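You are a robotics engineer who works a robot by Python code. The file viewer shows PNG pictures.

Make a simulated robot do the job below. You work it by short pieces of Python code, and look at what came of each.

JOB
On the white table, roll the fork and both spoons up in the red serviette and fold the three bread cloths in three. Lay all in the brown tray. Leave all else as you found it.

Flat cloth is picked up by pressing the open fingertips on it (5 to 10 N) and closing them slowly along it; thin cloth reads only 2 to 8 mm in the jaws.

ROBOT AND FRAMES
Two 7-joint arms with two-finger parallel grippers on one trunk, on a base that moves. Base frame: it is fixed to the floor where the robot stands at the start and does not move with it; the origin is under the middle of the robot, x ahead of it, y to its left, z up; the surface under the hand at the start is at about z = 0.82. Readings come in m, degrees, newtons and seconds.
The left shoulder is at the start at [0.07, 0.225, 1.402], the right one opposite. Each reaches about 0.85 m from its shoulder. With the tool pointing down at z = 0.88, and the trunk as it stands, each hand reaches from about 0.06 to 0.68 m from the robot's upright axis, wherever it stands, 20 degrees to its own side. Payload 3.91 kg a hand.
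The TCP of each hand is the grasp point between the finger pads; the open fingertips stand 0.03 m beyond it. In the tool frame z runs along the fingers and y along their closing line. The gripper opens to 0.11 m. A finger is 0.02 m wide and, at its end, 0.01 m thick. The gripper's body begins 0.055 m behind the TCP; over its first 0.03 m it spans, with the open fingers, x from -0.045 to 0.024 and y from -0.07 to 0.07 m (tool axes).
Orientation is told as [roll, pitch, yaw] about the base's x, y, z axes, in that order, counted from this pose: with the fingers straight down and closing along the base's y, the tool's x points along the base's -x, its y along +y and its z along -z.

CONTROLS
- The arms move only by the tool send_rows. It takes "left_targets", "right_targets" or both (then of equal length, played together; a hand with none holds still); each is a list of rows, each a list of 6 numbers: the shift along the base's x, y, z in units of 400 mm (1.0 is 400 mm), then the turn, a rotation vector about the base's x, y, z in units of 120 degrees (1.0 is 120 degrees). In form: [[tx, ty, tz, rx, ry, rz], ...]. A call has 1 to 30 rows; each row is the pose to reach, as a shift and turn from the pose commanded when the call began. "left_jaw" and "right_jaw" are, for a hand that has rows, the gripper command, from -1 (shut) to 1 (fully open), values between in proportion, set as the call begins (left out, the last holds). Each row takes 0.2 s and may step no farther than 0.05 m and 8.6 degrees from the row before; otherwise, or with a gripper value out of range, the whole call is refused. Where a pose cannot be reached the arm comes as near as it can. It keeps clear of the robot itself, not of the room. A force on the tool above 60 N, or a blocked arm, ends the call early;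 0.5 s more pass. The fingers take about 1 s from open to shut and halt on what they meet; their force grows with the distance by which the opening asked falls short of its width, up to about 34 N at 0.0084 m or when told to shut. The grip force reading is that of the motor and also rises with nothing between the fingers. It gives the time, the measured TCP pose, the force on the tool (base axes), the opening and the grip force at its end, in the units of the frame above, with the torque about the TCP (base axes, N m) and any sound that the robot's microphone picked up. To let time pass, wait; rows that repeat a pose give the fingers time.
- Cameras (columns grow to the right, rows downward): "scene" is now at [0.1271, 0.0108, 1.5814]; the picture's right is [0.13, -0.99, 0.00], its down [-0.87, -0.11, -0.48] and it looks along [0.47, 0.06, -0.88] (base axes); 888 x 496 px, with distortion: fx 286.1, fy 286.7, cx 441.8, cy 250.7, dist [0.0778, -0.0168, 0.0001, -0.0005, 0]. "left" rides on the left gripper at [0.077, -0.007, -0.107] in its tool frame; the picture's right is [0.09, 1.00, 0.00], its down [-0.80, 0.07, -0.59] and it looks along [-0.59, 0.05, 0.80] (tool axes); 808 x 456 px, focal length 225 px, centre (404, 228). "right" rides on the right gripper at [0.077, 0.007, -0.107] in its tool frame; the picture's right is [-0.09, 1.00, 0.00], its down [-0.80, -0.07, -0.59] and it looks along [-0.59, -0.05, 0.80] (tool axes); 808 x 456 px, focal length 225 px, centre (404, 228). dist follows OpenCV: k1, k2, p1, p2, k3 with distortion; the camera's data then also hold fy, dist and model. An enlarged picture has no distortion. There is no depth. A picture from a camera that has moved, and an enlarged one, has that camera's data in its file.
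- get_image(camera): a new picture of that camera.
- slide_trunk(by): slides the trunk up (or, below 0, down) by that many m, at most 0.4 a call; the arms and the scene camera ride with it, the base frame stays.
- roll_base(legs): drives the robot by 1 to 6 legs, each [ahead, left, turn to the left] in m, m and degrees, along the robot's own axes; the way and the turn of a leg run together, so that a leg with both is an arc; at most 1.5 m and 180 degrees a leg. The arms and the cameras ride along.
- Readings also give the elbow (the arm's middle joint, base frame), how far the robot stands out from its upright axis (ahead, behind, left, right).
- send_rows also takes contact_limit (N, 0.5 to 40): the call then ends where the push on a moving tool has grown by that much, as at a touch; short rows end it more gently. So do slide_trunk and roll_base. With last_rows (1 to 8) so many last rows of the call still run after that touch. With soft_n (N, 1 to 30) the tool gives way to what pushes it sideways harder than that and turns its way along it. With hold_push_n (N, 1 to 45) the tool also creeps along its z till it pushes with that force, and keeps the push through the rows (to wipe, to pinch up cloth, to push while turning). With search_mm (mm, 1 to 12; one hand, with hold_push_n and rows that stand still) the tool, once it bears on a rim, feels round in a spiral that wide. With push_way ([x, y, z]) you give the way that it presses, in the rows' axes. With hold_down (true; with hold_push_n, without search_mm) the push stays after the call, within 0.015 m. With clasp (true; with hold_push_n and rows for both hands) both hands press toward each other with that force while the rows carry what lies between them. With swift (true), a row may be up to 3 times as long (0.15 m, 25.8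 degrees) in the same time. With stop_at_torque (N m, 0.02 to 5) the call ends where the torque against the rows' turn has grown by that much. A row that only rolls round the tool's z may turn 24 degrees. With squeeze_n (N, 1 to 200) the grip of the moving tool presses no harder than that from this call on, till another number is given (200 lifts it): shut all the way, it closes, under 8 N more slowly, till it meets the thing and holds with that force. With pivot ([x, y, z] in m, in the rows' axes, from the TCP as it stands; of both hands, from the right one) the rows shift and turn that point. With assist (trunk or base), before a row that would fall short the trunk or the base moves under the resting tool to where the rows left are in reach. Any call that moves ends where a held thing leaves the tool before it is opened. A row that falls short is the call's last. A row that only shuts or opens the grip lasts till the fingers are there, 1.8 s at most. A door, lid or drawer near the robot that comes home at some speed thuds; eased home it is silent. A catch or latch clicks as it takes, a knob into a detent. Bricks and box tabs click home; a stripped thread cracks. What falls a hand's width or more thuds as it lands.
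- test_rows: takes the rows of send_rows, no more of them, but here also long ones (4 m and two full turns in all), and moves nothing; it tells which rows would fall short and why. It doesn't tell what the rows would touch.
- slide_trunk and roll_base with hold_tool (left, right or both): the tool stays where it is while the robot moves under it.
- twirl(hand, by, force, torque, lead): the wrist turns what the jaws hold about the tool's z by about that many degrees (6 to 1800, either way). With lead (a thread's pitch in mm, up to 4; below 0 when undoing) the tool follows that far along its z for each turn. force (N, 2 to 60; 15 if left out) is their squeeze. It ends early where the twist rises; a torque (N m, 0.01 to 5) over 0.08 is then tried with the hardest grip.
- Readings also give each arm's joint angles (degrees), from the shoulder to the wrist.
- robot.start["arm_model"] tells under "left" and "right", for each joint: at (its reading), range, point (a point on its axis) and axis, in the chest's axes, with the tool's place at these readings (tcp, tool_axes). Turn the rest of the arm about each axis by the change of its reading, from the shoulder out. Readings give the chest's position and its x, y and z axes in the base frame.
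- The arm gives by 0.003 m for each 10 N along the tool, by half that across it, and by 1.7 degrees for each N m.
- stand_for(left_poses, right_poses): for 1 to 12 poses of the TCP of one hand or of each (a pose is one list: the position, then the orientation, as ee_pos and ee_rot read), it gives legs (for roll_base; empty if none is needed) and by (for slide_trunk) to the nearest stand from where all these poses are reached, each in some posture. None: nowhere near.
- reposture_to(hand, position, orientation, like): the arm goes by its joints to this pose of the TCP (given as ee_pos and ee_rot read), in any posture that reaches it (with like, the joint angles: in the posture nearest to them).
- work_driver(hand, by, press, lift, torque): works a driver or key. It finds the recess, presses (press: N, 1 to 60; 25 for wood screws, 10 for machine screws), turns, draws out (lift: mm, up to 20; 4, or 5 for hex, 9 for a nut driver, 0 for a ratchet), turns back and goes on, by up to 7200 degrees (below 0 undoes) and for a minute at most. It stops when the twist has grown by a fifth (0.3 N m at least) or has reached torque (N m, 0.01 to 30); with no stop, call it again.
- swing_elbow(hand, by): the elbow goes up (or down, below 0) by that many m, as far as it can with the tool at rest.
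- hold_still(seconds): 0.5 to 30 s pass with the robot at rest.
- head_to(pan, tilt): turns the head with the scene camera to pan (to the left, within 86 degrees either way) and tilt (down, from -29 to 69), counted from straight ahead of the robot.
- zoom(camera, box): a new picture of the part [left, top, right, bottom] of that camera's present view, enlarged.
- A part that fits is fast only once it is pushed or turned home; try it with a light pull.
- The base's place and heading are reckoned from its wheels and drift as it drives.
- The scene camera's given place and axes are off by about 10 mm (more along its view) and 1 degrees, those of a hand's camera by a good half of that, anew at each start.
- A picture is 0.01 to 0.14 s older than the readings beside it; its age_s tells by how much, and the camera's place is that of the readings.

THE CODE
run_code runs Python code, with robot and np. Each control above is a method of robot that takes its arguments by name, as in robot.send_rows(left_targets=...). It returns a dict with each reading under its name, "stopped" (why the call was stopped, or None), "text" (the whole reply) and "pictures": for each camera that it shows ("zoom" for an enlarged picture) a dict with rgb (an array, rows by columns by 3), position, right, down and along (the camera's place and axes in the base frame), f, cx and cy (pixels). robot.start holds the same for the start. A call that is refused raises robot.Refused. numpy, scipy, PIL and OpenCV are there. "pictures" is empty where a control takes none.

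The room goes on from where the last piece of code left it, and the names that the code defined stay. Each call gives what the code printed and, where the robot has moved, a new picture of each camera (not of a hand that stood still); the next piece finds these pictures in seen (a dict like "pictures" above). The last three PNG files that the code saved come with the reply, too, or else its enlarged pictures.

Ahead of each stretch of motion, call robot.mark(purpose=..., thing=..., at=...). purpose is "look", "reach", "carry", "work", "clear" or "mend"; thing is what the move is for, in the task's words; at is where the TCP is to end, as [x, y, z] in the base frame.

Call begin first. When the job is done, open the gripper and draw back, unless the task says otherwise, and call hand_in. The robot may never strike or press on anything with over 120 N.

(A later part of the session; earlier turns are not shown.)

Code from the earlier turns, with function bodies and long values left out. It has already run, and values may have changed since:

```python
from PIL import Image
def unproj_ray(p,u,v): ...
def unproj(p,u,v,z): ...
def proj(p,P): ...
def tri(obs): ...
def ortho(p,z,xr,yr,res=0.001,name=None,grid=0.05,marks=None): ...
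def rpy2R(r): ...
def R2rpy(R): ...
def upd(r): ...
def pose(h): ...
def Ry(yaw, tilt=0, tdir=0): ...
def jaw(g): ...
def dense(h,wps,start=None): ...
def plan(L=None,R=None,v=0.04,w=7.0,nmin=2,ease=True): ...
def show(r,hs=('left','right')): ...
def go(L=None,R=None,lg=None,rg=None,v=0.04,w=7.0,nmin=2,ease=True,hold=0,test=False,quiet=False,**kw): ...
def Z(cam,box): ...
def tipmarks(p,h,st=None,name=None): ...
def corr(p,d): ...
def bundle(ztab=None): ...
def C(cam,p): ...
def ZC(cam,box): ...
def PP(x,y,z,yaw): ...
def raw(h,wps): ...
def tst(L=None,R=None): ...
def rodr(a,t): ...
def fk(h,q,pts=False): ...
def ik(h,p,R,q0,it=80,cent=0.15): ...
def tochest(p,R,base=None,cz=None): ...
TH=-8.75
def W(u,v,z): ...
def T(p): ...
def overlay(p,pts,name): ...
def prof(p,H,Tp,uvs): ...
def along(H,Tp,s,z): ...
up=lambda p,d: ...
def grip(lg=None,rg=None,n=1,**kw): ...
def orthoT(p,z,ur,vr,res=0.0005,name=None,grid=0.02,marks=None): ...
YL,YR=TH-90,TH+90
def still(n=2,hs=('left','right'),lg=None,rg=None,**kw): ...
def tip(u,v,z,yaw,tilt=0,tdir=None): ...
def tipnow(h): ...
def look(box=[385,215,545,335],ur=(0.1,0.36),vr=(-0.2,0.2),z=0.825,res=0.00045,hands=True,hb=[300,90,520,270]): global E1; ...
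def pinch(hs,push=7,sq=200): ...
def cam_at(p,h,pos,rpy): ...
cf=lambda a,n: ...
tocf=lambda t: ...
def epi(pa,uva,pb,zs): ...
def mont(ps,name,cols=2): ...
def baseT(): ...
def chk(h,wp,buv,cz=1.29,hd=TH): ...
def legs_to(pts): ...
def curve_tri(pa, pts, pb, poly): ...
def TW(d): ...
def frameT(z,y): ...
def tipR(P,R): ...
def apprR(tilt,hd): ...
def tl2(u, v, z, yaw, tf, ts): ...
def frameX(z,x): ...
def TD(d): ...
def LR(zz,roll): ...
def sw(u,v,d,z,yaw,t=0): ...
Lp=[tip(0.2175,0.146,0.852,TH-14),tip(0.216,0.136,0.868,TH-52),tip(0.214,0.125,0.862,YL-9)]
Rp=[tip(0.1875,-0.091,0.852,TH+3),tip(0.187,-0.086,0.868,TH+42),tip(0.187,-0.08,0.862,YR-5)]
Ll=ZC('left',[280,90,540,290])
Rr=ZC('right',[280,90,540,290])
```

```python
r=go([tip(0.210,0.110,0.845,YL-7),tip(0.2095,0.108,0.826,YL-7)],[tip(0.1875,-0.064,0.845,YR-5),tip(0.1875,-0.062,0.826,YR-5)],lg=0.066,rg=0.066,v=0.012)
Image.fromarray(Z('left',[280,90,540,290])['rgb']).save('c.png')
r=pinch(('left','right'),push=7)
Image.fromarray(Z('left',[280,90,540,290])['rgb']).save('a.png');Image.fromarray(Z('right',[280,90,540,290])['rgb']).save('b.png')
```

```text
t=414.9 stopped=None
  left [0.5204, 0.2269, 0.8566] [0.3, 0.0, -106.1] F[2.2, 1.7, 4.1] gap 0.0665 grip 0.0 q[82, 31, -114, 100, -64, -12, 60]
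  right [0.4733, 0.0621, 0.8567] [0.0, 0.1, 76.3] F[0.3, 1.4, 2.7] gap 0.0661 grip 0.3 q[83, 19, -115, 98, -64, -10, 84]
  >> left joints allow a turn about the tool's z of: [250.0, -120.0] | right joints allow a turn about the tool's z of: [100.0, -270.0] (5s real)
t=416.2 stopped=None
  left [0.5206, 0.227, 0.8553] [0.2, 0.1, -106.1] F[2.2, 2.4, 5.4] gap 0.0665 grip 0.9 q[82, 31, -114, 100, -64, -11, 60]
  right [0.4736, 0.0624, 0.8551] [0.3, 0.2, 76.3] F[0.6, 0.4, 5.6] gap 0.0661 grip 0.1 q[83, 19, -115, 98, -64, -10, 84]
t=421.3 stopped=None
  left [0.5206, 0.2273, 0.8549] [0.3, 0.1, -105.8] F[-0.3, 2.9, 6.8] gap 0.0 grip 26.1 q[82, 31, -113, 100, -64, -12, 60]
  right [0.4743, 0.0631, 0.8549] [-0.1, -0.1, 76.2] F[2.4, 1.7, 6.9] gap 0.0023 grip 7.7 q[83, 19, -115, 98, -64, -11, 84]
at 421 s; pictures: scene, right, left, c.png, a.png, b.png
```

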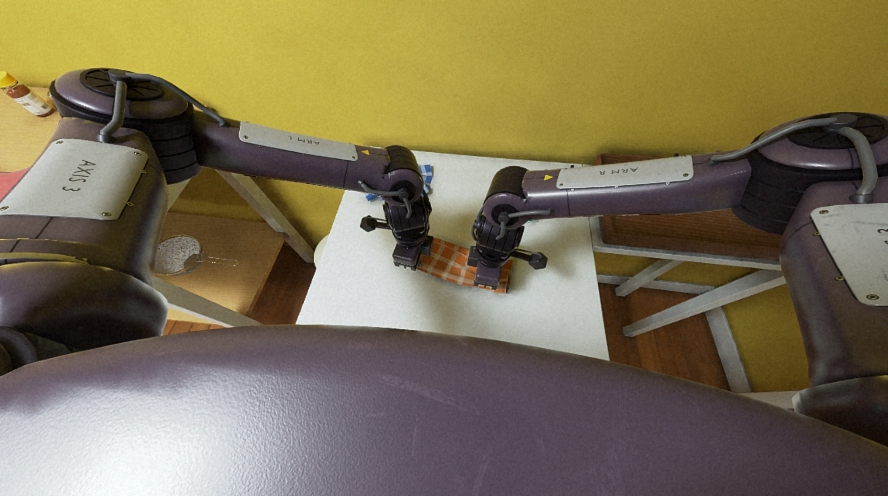

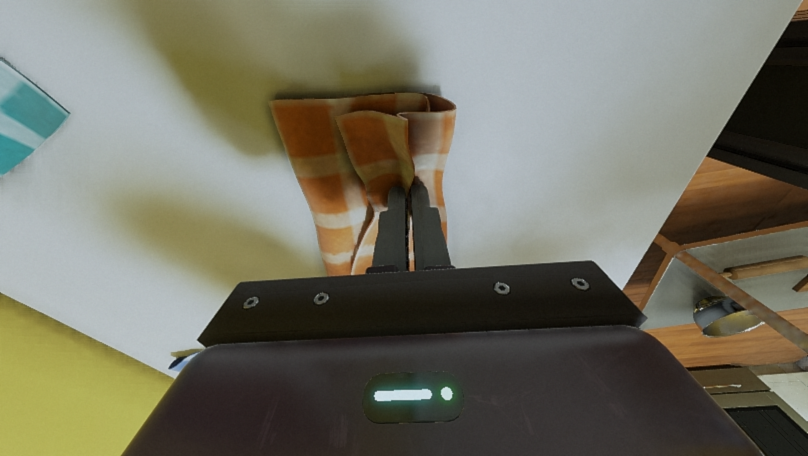

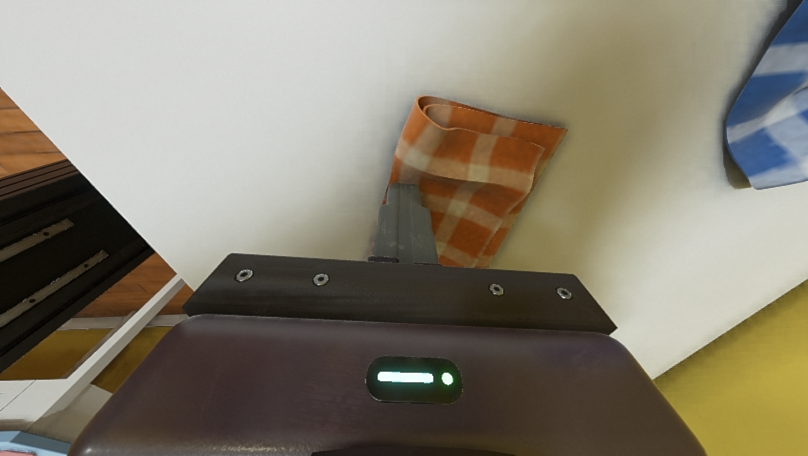

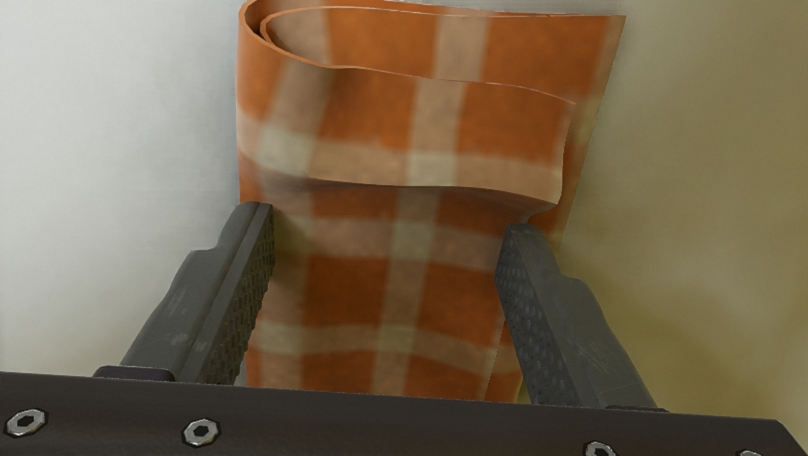

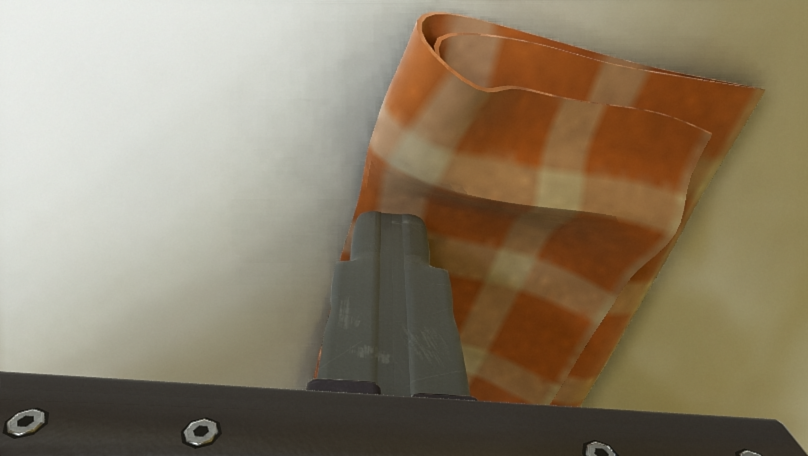

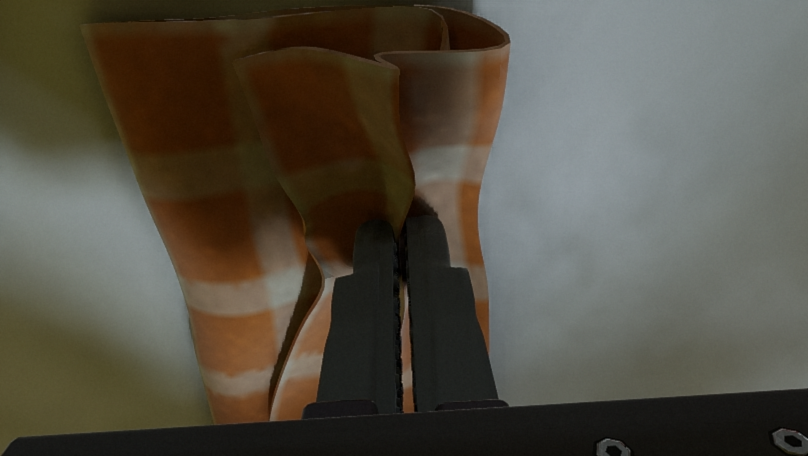

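```python
robot.mark(purpose='mend',thing='folded orange bread cloth',at=list(W(0.2,0.023,0.856)))
r=still(1,('left','right'),lg=0.066,rg=0.066)
Image.fromarray(Z('left',[280,60,540,290])['rgb']).save('a.png');Image.fromarray(Z('right',[280,60,540,290])['rgb']).save('b.png')
look(box=[340,200,560,345],ur=(0.1,0.32),vr=(-0.16,0.24),z=0.826,res=0.00045,hands=False)
```

```text
t=423.5 stopped=None
  left [0.5208, 0.2279, 0.8559] [0.1, -0.1, -105.9] F[3.2, 1.1, -0.1] gap 0.0661 grip 0.0 q[82, 31, -113, 100, -64, -12, 60]
  right [0.4749, 0.0636, 0.8555] [0.2, 0.1, 76.2] F[2.4, 1.7, 1.4] gap 0.0657 grip 0.2 q[83, 19, -114, 98, -64, -10, 84]
at 424 s; pictures: scene, right, left, a.png, b.png, o1.png
```

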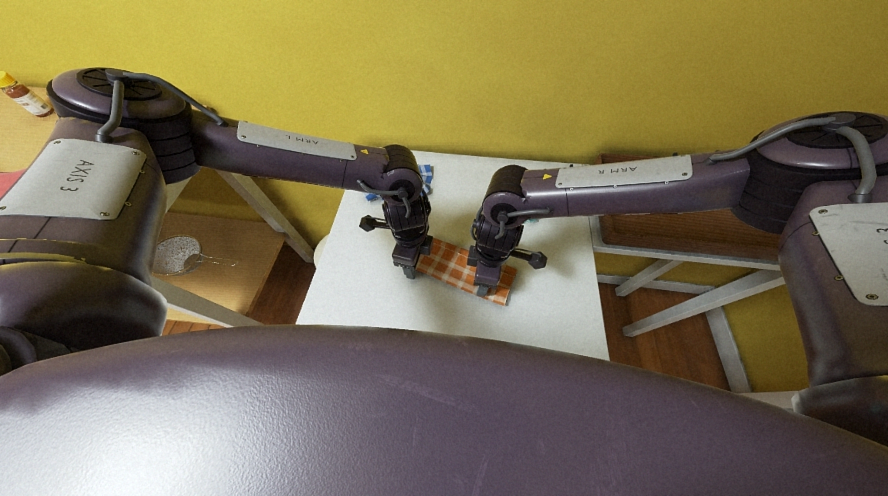

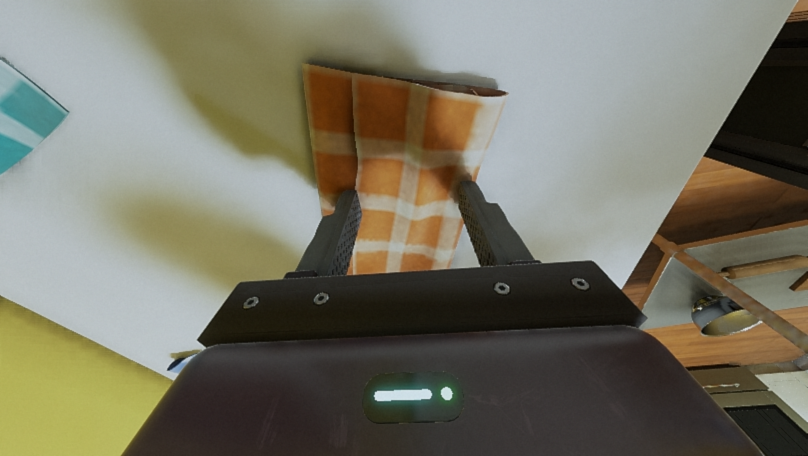

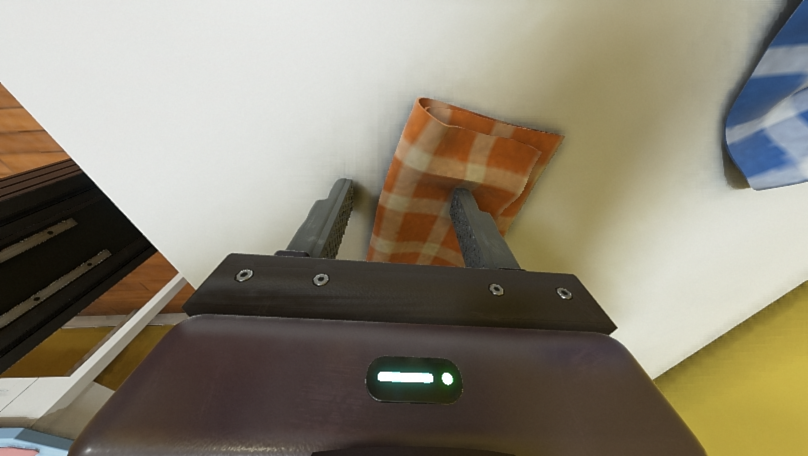

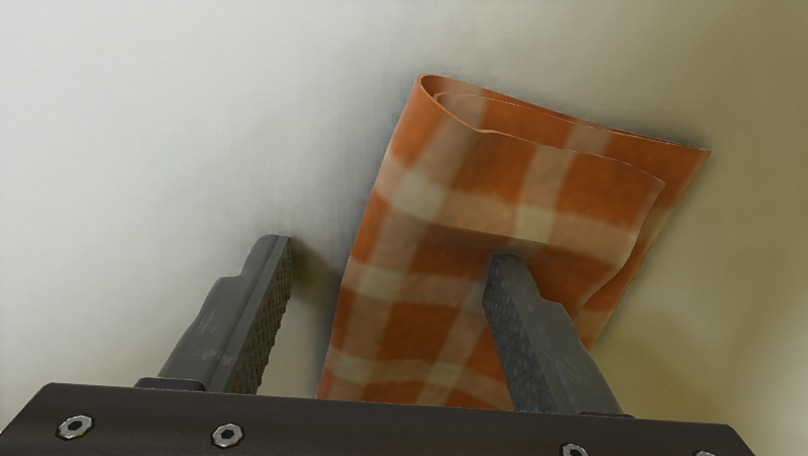

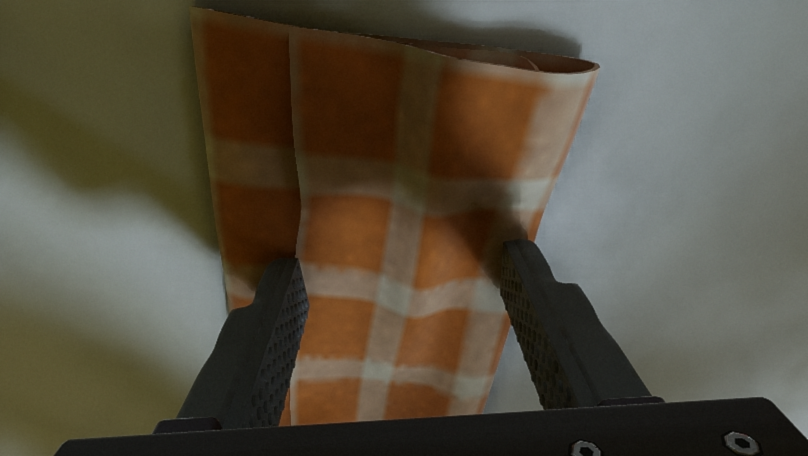

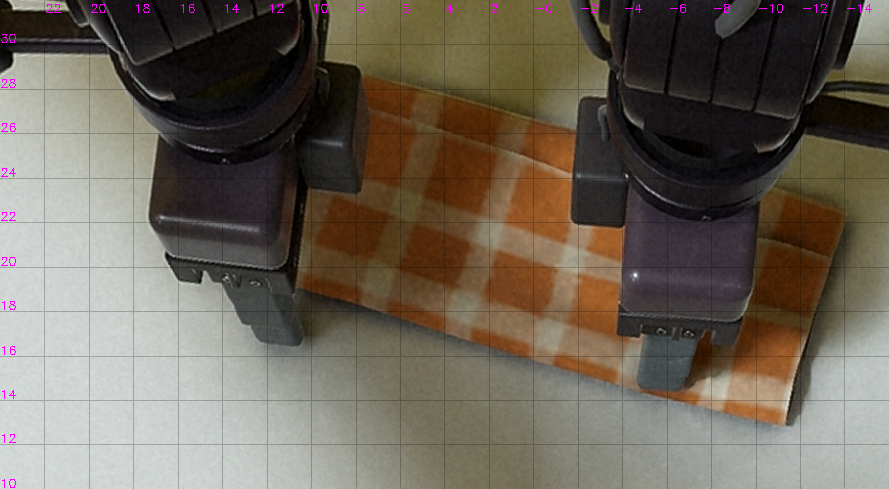

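```python
Ll=C('left',robot.get_image(camera='left')['pictures']['left']);Rr=C('right',robot.get_image(camera='right')['pictures']['right'])
print('L near',T(unproj(Ll,420,98,0.828)).round(4),'far',T(unproj(Ll,563,136,0.823)).round(4))
print('R near',T(unproj(Rr,507,93,0.826)).round(4),'far',T(unproj(Rr,304,65,0.823)).round(4))
for uv in [(0,78),(60,145),(170,268)]: print('edge L',T(unproj(Ll,*uv,0.82)).round(4))
for uv in [(795,3),(700,150),(625,280)]: print('edge R',T(unproj(Rr,*uv,0.82)).round(4))
for t in (0,-8,-15): print(t,chk('left',tip(0.032,0.09,0.825,YL,t),baseT()[0]),chk('right',tip(0.032,-0.095,0.825,YR,t),baseT()[0]))
for bu in (-0.40,-0.44,-0.48):
  for cz in (1.29,1.2):
    for th in (50,60):
        print(bu,cz,th,chk('left',tip(0.0,0.125,0.826,YL,th),(bu,-0.01),cz),chk('right',tip(0.0,-0.125,0.826,YR,th),(bu,-0.01),cz))
```

```text
L near [0.2188 0.168  0.828 ] far [0.3037 0.1447 0.823 ]
R near [ 0.1297 -0.1127  0.826 ] far [ 0.2274 -0.1413  0.823 ]
edge L [0.0003 0.1839 0.82  ]
edge L [-0.0009  0.1498  0.82  ]
edge L [-0.005   0.0414  0.82  ]
edge R [ 0.0049 -0.1251  0.82  ]
edge R [ 0.0075 -0.0601  0.82  ]
edge R [0.0039 0.0627 0.82  ]
0 l e=0.000 a=0.0 margin 14(j5) q=[71, 32, -114, 126, -70, -32, 92] r e=0.000 a=0.0 margin 14(j5) q=[73, 26, -116, 124, -70, -31, 96]
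-8 l e=0.000 a=0.0 margin 15(j5) q=[73, 32, -114, 122, -69, -21, 87] r e=0.000 a=0.0 margin 15(j5) q=[74, 28, -114, 121, -69, -19, 91]
-15 l e=0.000 a=0.0 margin 15(j5) q=[75, 32, -114, 118, -69, -11, 84] r e=0.000 a=0.0 margin 16(j5) q=[75, 28, -114, 116, -68, -10, 86]
-0.4 1.29 50 l e=0.011 a=1.5 margin 0(j3) q=[85, 13, -147, 118, -43, -78, 99] r e=0.000 a=0.0 margin 6(j3) q=[80, 16, -141, 116, -45, -80, 94]
-0.4 1.29 60 l e=0.000 a=0.0 margin 4(j3) q=[73, 15, -143, 111, -59, -94, 111] r e=0.000 a=0.0 margin 8(j3) q=[71, 15, -139, 110, -58, -94, 105]
-0.4 1.2 50 l e=0.000 a=0.0 margin 11(j4) q=[81, 38, -125, 133, -59, -81, 85] r e=0.000 a=0.0 margin 13(j4) q=[70, 41, -113, 131, -56, -84, 73]
-0.4 1.2 60 l e=0.000 a=0.0 margin 15(j4) q=[76, 33, -128, 129, -63, -97, 94] r e=0.000 a=0.0 margin 16(j4) q=[71, 33, -122, 128, -60, -98, 86]
-0.44 1.29 50 l e=0.000 a=0.0 margin 2(j3) q=[74, 35, -145, 114, 35, -70, 10] r e=0.000 a=0.0 margin 2(j3) q=[84, 20, -145, 114, -20, -74, 70]
-0.44 1.29 60 l e=0.022 a=3.1 margin 0(j3) q=[81, 7, -147, 109, -54, -84, 113] r e=0.000 a=0.0 margin 1(j3) q=[79, 9, -146, 108, -49, -85, 103]
-0.44 1.2 50 l e=0.000 a=0.0 margin 13(j3) q=[92, 37, -134, 129, -35, -73, 68] r e=0.000 a=0.0 margin 17(j4) q=[81, 38, -121, 127, -46, -76, 69]
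-0.44 1.2 60 l e=0.000 a=0.0 margin 12(j3) q=[87, 26, -135, 125, -60, -87, 100] r e=0.000 a=0.0 margin 19(j3) q=[81, 28, -128, 124, -59, -89, 91]
-0.48 1.29 50 l e=0.000 a=0.0 margin 35(j4) q=[42, 47, -104, 109, 36, -59, -22] r e=0.000 a=0.0 margin 16(j3) q=[70, 37, -131, 109, 17, -68, 16]
-0.48 1.29 60 l e=0.075 a=9.4 margin 0(j3) q=[89, 6, -147, 108, -29, -77, 95] r e=0.032 a=4.1 margin 0(j3) q=[85, 7, -147, 106, -31, -78, 91]
-0.48 1.2 50 l e=0.000 a=0.0 margin 19(j4) q=[71, 53, -117, 125, 2, -69, 14] r e=0.000 a=0.0 margin 21(j4) q=[78, 44, -118, 123, -25, -71, 44]
-0.48 1.2 60 l e=0.000 a=0.0 margin 1(j3) q=[98, 18, -146, 122, -42, -77, 94] r e=0.000 a=0.0 margin 10(j3) q=[92, 21, -137, 120, -47, -79, 90]
at 424 s; pictures: none, as the robot has not moved
```

```python
def cl_(h,u,v,z,th,hd):
    s=-1 if h=='left' else 1
    return tip(u,v,z,(YL if h=='left' else YR)+s*hd,th,TH+s*hd)
for bu in (-0.36,-0.40,-0.44):
  for cz in (1.29,1.21):
    for th,hd in ((52,0),(52,15),(52,28)):
        print(bu,cz,th,hd,chk('left',cl_('left',0.0,0.125,0.826,th,hd),(bu,-0.01),cz),chk('right',cl_('right',0.0,-0.135,0.826,th,hd),(bu,-0.01),cz))
```

```text
-0.36 1.29 52 0 l e=0.000 a=0.0 margin 7(j3) q=[73, 20, -140, 119, -60, -91, 106] r e=0.000 a=0.0 margin 10(j3) q=[70, 20, -137, 118, -59, -91, 102]
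-0.36 1.29 52 15 l e=0.000 a=0.0 margin 23(j4) q=[7, 58, -87, 121, 50, -34, -55] r e=0.087 a=12.4 margin 0(j3) q=[82, -7, -147, 120, -76, -85, 142]
-0.36 1.29 52 28 l e=0.000 a=0.0 margin 22(j4) q=[13, 66, -88, 122, 34, -25, -49] r e=0.000 a=0.0 margin 22(j4) q=[15, 64, -90, 122, 35, -27, -50]
-0.36 1.21 52 0 l e=0.000 a=0.0 margin 10(j4) q=[69, 39, -121, 134, -63, -94, 87] r e=0.000 a=0.0 margin 11(j4) q=[66, 39, -117, 133, -61, -95, 82]
-0.36 1.21 52 15 l e=0.000 a=0.0 margin 8(j4) q=[25, 64, -104, 136, 59, -43, -59] r e=0.008 a=1.1 margin 0(j3) q=[92, 9, -147, 135, -72, -86, 123]
-0.36 1.21 52 28 l e=0.000 a=0.0 margin 7(j4) q=[18, 76, -88, 137, 31, -32, -48] r e=0.000 a=0.0 margin 7(j4) q=[20, 74, -90, 137, 33, -34, -49]
-0.4 1.29 52 0 l e=0.004 a=0.6 margin 0(j3) q=[83, 13, -147, 117, -48, -81, 104] r e=0.000 a=0.0 margin 3(j3) q=[80, 14, -144, 116, -49, -82, 100]
-0.4 1.29 52 15 l e=0.000 a=0.0 margin 26(j4) q=[16, 57, -88, 118, 43, -37, -47] r e=0.174 a=22.2 margin 0(j3) q=[98, -20, -147, 125, -45, -76, 132]
-0.4 1.29 52 28 l e=0.000 a=0.0 margin 25(j4) q=[20, 65, -87, 119, 27, -27, -42] r e=0.000 a=0.0 margin 26(j4) q=[21, 63, -89, 118, 27, -28, -43]
-0.4 1.21 52 0 l e=0.000 a=0.0 margin 14(j4) q=[82, 33, -129, 130, -60, -84, 92] r e=0.000 a=0.0 margin 14(j4) q=[77, 35, -123, 130, -59, -85, 86]
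-0.4 1.21 52 15 l e=0.000 a=0.0 margin 11(j4) q=[21, 65, -89, 133, 42, -46, -49] r e=0.108 a=14.2 margin 0(j3) q=[109, -16, -147, 135, -51, -73, 133]
-0.4 1.21 52 28 l e=0.000 a=0.0 margin 11(j4) q=[26, 75, -87, 133, 21, -33, -38] r e=0.000 a=0.0 margin 11(j4) q=[28, 72, -89, 133, 22, -36, -39]
-0.44 1.29 52 0 l e=0.052 a=6.3 margin 0(j3) q=[89, 16, -147, 115, -16, -75, 75] r e=0.017 a=2.1 margin 0(j3) q=[87, 15, -147, 114, -26, -75, 82]
-0.44 1.29 52 15 l e=0.000 a=0.0 margin 29(j4) q=[23, 57, -88, 115, 34, -39, -39] r e=0.000 a=0.0 margin 30(j4) q=[26, 55, -92, 114, 36, -41, -39]
-0.44 1.29 52 28 l e=0.000 a=0.0 margin 30(j4) q=[26, 63, -86, 114, 19, -27, -36] r e=0.000 a=0.0 margin 30(j4) q=[27, 61, -88, 114, 20, -29, -37]
-0.44 1.21 52 0 l e=0.000 a=0.0 margin 7(j3) q=[94, 28, -140, 127, -41, -75, 83] r e=0.000 a=0.0 margin 14(j3) q=[89, 30, -133, 126, -46, -76, 82]
-0.44 1.21 52 15 l e=0.000 a=0.0 margin 15(j4) q=[31, 65, -89, 129, 28, -48, -36] r e=0.000 a=0.0 margin 15(j4) q=[33, 62, -92, 129, 30, -50, -37]
-0.44 1.21 52 28 l e=0.000 a=0.0 margin 16(j4) q=[34, 72, -86, 128, 11, -33, -30] r e=0.000 a=0.0 margin 16(j4) q=[36, 70, -88, 128, 12, -36, -30]
at 424 s; pictures: none, as the robot has not moved
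```

```python
robot.mark(purpose='carry',thing='folded orange bread cloth, slid to the table edge',at=list(W(0.03,-0.012,0.855)))
r=go([tip(0.215,0.107,0.838,YL-9),tip(0.25,0.095,0.84,YL-16),tip(0.253,0.094,0.8268,YL-17)],[tip(0.19,-0.064,0.838,YR-7),tip(0.202,-0.077,0.84,YR-16),tip(0.2036,-0.0785,0.8268,YR-17)],lg=0.014,rg=0.014,v=0.012)
r=still(2,('left','right'),hold_push_n=4)
zl=tipnow('left')[2];zr=tipnow('right')[2]
r=go([tip(0.14,0.0865,zl,YL-8.5)],[tip(0.118,-0.0915,zr,YR-8.5)],v=0.02,hold_push_n=4)
Image.fromarray(Z('left',[280,60,540,290])['rgb']).save('a.png');Image.fromarray(Z('right',[280,60,540,290])['rgb']).save('b.png')
look(box=[340,200,560,345],ur=(0.03,0.25),vr=(-0.2,0.2),z=0.826,res=0.00045,hands=False)
```

```text
t=425.5 stopped=None
  left [0.5625, 0.2054, 0.8535] [0.2, 0.0, -115.7] F[1.4, 2.6, 1.7] gap 0.0141 grip 0.0 q[83, 25, -113, 89, -63, -6, 47]
  right [0.4858, 0.0419, 0.8537] [-0.4, -0.1, 64.7] F[0.3, 1.0, 5.4] gap 0.0141 grip 0.1 q[82, 22, -113, 97, -65, -12, 91]
  >> left joints allow a turn about the tool's z of: [230.0, -130.0] | right joints allow a turn about the tool's z of: [90.0, -280.0] (9s real)
t=426.1 stopped=None
  left [0.5625, 0.2053, 0.8532] [0.2, 0.0, -115.7] F[1.4, 2.3, 3.3] gap 0.0141 grip 0.0 q[83, 25, -113, 89, -63, -6, 47]
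  right [0.4856, 0.0418, 0.8543] [-0.4, -0.1, 64.7] F[0.9, 0.6, 1.9] gap 0.0141 grip 0.1 q[82, 22, -113, 97, -65, -12, 91]
t=428.0 stopped=None
  left [0.45, 0.2166, 0.8533] [0.1, 0.1, -107.2] F[0.8, 0.6, 4.4] gap 0.0141 grip 1.0 q[78, 31, -112, 111, -66, -20, 69]
  right [0.4009, 0.0436, 0.8535] [0.0, -0.2, 72.5] F[3.1, 0.7, 1.8] gap 0.0141 grip 0.2 q[80, 27, -115, 113, -65, -20, 93]
  >> left joints allow a turn about the tool's z of: [250.0, -110.0] | right joints allow a turn about the tool's z of: [80.0, -280.0] (13s real)
at 428 s; pictures: scene, right, left, a.png, b.png, o1.png
```

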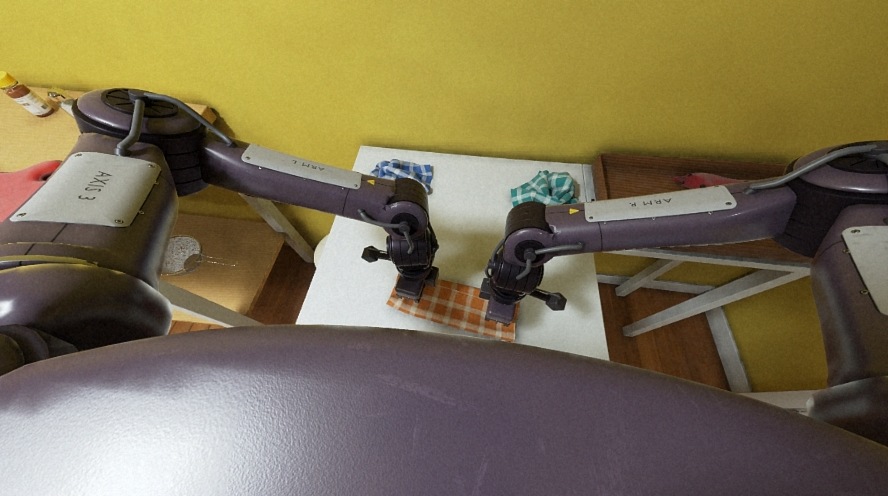

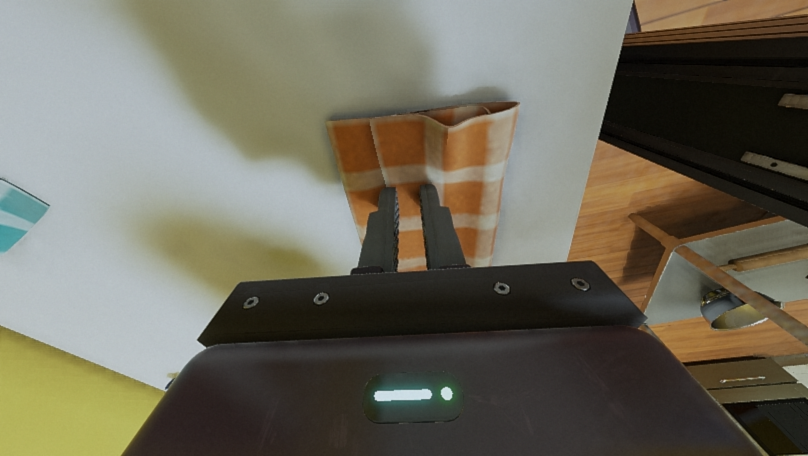

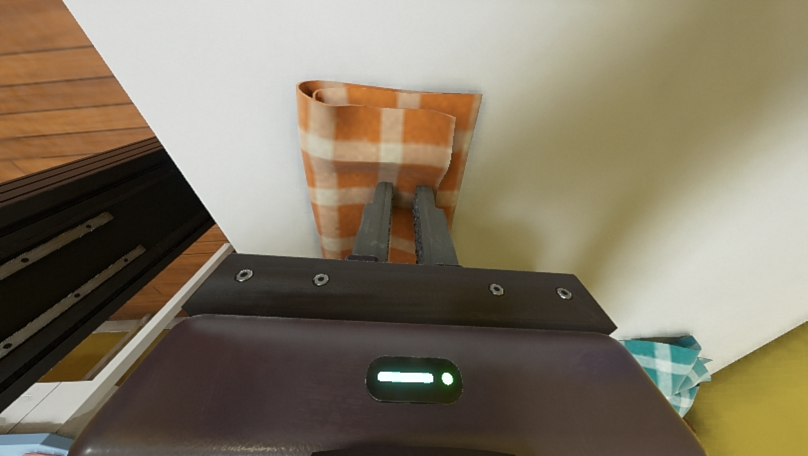

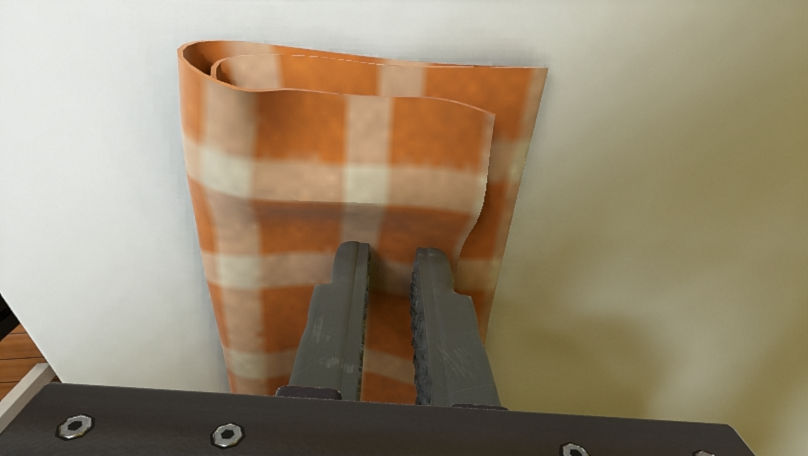

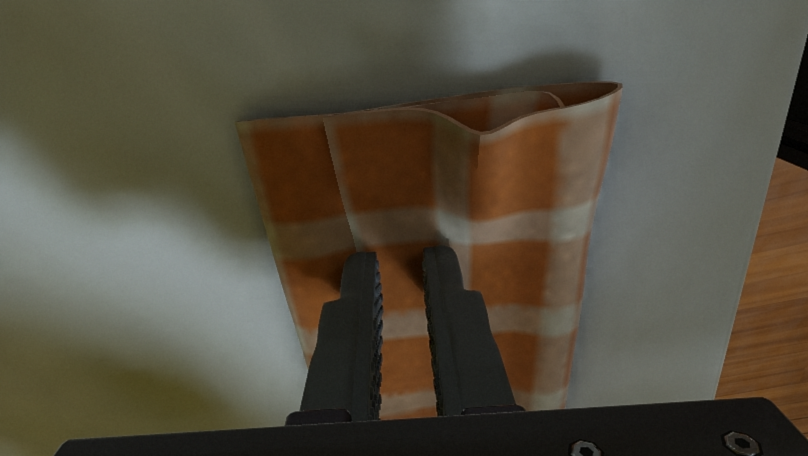

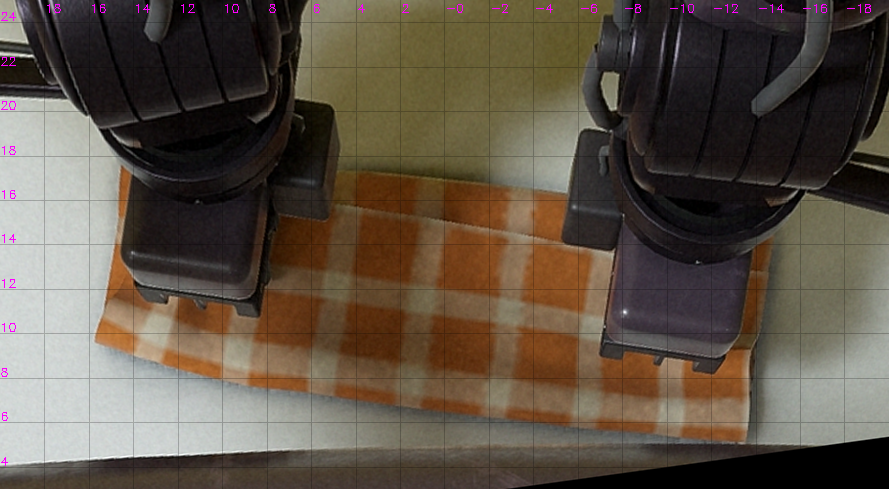

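```python
zl=tipnow('left')[2];zr=tipnow('right')[2]
r=go([tip(0.032,0.080,zl,YL-1)],[tip(0.035,-0.0995,zr,YR-1)],v=0.02,hold_push_n=4)
Ll=ZC('left',[230,50,530,290]);Rr=ZC('right',[280,50,580,290])
Image.fromarray(Ll['rgb']).save('a.png');Image.fromarray(Rr['rgb']).save('b.png')
ims=[orthoT(Ll,0.821,(-0.06,0.1),(0.04,0.2),res=0.0003,grid=0.01),orthoT(Rr,0.821,(-0.06,0.1),(-0.2,-0.04),res=0.0003,grid=0.01)]
Image.fromarray(np.hstack(ims)).save('o1.png')
```

```text
t=429.8 stopped=None
  left [0.3411, 0.2262, 0.8533] [-0.3, 0.0, -99.9] F[2.8, 0.9, 3.6] gap 0.0144 grip 0.1 q[72, 30, -114, 125, -71, -32, 92]
  right [0.318, 0.0484, 0.8532] [-0.1, 0.0, 80.2] F[2.2, -0.3, 3.3] gap 0.0141 grip 0.4 q[76, 26, -118, 124, -67, -30, 97]
  >> left joints allow a turn about the tool's z of: [280.0, -80.0] | right joints allow a turn about the tool's z of: [80.0, -280.0] (11s real)
at 430 s; pictures: scene, right, left, a.png, b.png, o1.png
```

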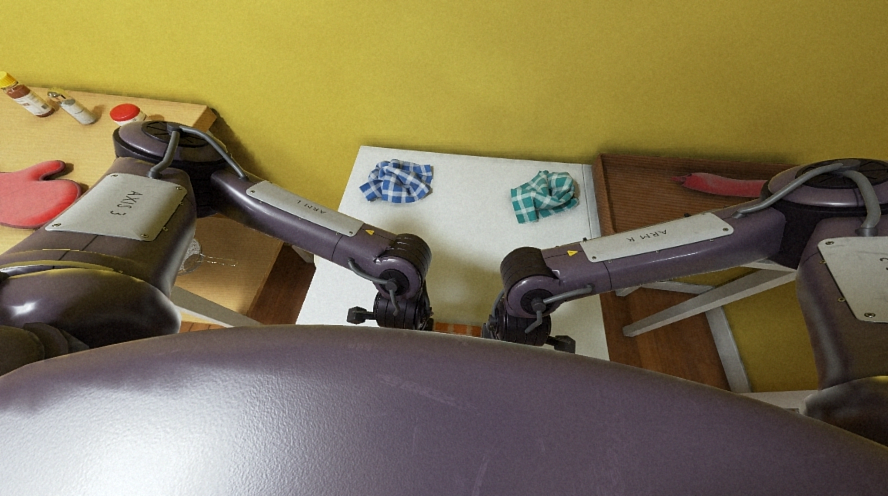

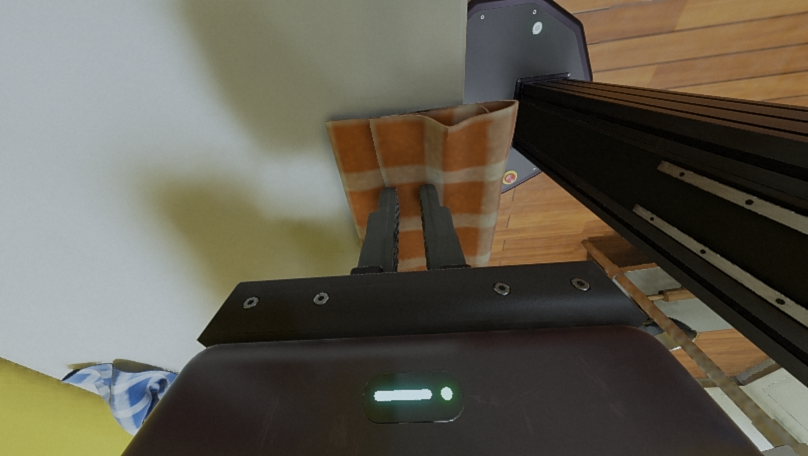

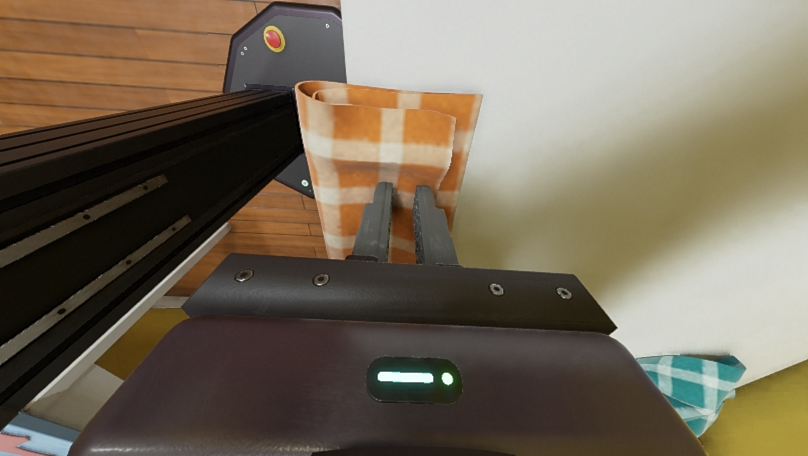

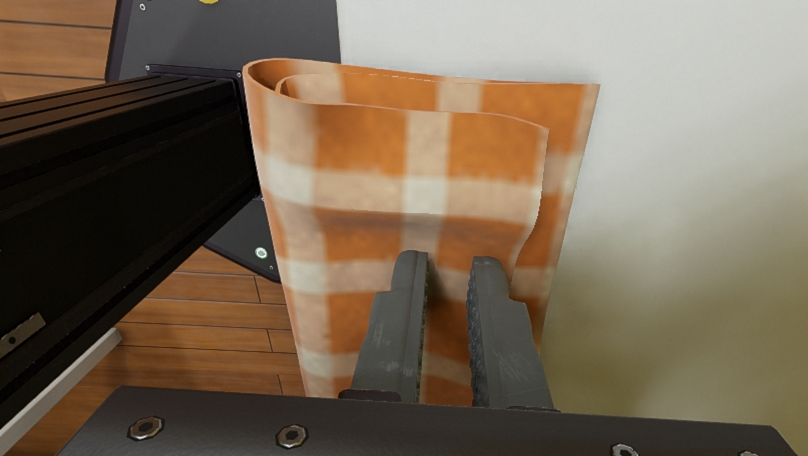

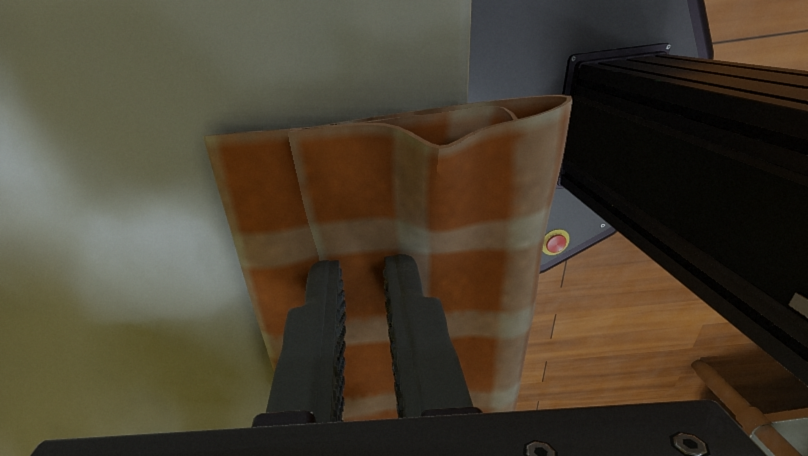

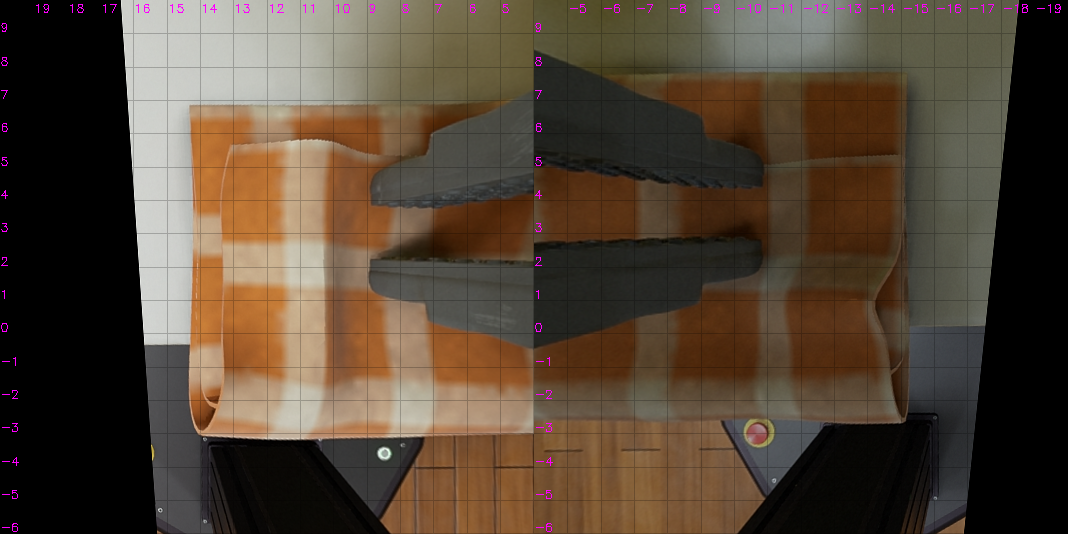

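```python
zl=tipnow('left')[2];zr=tipnow('right')[2]
r=go([tip(0.0255,0.080,zl,YL-1),tip(0.025,0.080,zl+0.002,YL-1),tip(0.03,0.09,0.85,YL-1),tip(0.06,0.13,0.885,YL-6,4)],[tip(0.0265,-0.0995,zr,YR-1),tip(0.026,-0.0995,zr+0.002,YR-1),tip(0.031,-0.11,0.85,YR-1),tip(0.06,-0.15,0.885,YR+6,4)],v=0.012)
robot.mark(purpose='reach',thing='folded orange bread cloth, overhang',at=list(W(-0.025,-0.005,0.843)))
r=upd(robot.roll_base(legs=legs_to([(-0.40,-0.01)])));show(r);print(baseT(),tipnow('left'),tipnow('right'))
K1=ZC('scene',[350,220,550,345]);Image.fromarray(K1['rgb']).save('a.png')
orthoT(K1,0.821,(-0.08,0.12),(-0.2,0.2),res=0.00045,name='o1.png',grid=0.01)
```

```text
t=432.4 stopped=None
  left [0.3752, 0.2716, 0.9141] [4.0, 0.5, -104.6] F[2.1, 2.0, 0.5] gap 0.0141 grip 0.1 q[85, 42, -115, 136, -72, -28, 86]
  right [0.3317, -0.0051, 0.9142] [-3.7, 0.3, 87.5] F[0.4, 0.7, -0.7] gap 0.0141 grip 0.1 q[86, 40, -117, 136, -71, -27, 87]
  >> left joints allow a turn about the tool's z of: [260.0, -90.0] | right joints allow a turn about the tool's z of: [80.0, -270.0] (10s real)
t=434.4 stopped=None
  left [0.184, 0.2997, 0.9143] [4.1, 0.5, -104.6] F[0.9, 1.0, 0.7] gap 0.0141 grip 0.2 q[85, 42, -115, 136, -72, -28, 86]
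  right [0.1405, 0.0228, 0.9145] [-3.8, 0.4, 87.4] F[2.7, 1.1, 0.1] gap 0.0141 grip 0.1 q[86, 40, -117, 136, -71, -27, 87]
(array([-0.403 , -0.0132]), -8.8) [-0.133   0.1287  0.8844] [-0.134  -0.1517  0.8846]
at 434 s; pictures: scene, right, left, a.png, o1.png
```

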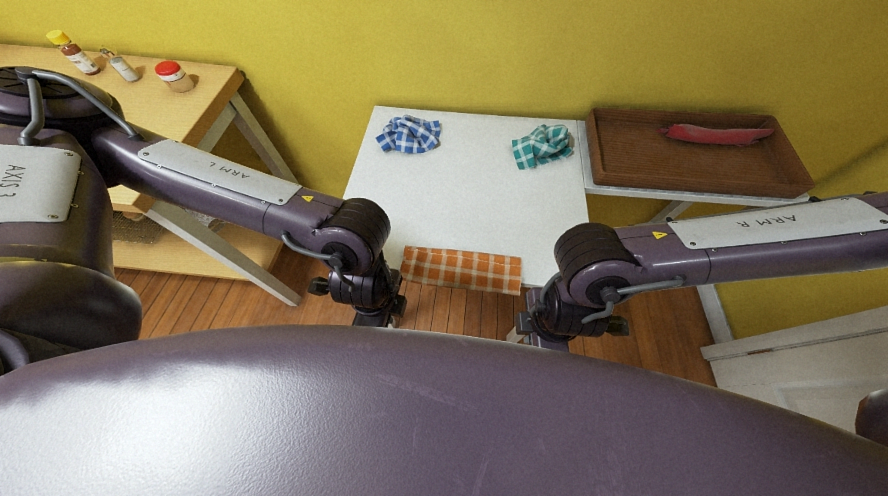

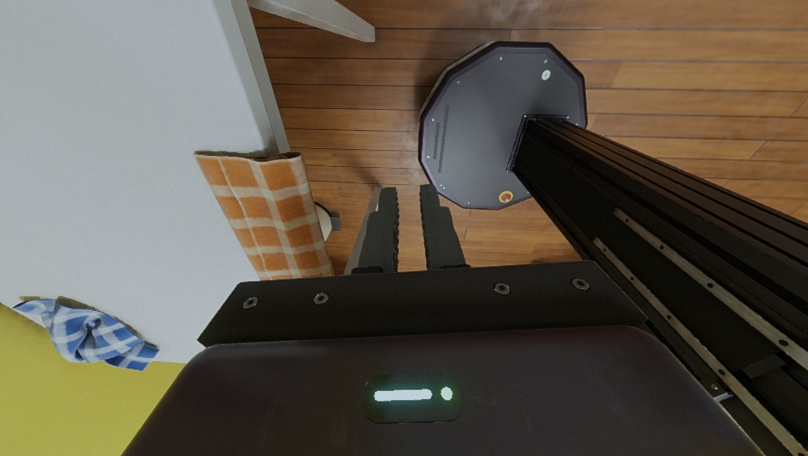

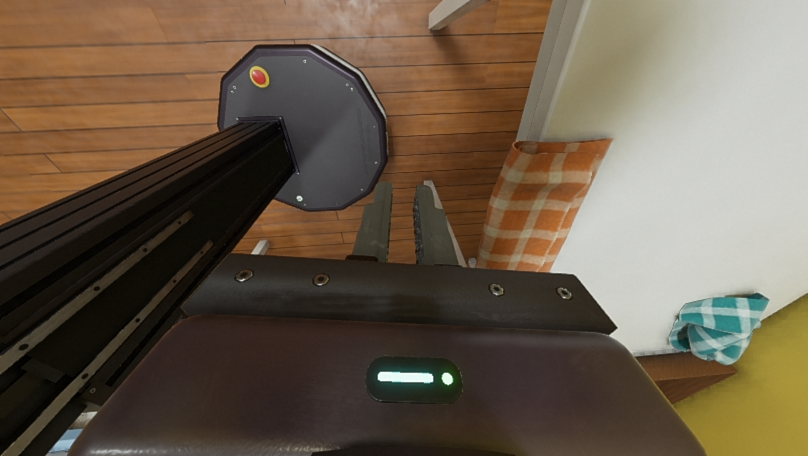

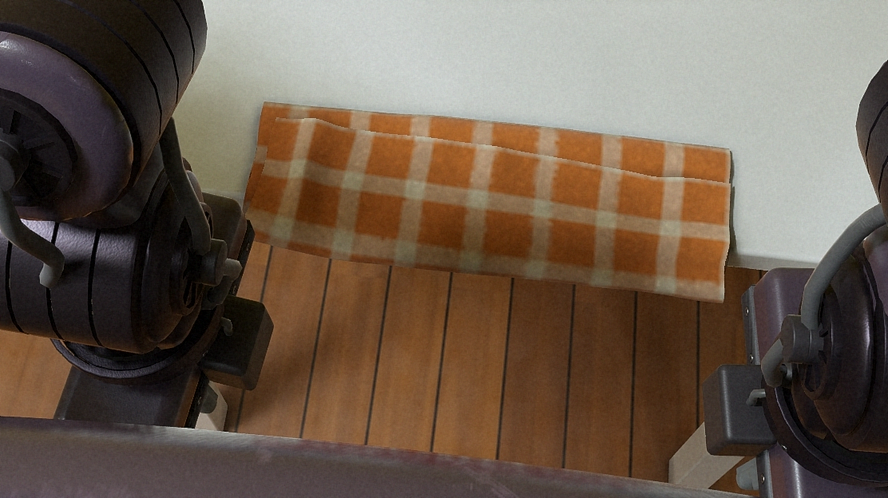

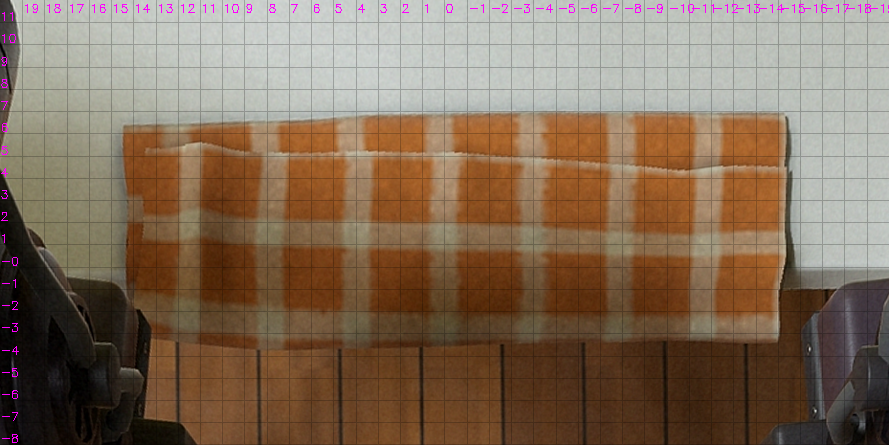

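```python
Rr=ZC('right',[180,110,350,240]);Ll=ZC('left',[460,110,630,240])
Image.fromarray(Rr['rgb']).save('a.png');Image.fromarray(Ll['rgb']).save('b.png')
for th,hd in ((55,25),(62,25)):
    def ap(h,v,d,th=th,hd=hd):
        w=cl_(h,-0.003,v,0.826,th,hd);return (w[0]-d*w[1][:,2],w[1])
    Lp=[cl_('left',-0.10,0.135,0.868,28,18),ap('left',0.11,0.06),ap('left',0.11,0)]
    Rp=[cl_('right',-0.10,-0.152,0.868,28,18),ap('right',-0.118,0.06),ap('right',-0.118,0)]
    t_=tst(Lp,Rp)
```

```text
every row is in reach
every row is in reach
at 434 s; pictures: scene, a.png, b.png
```

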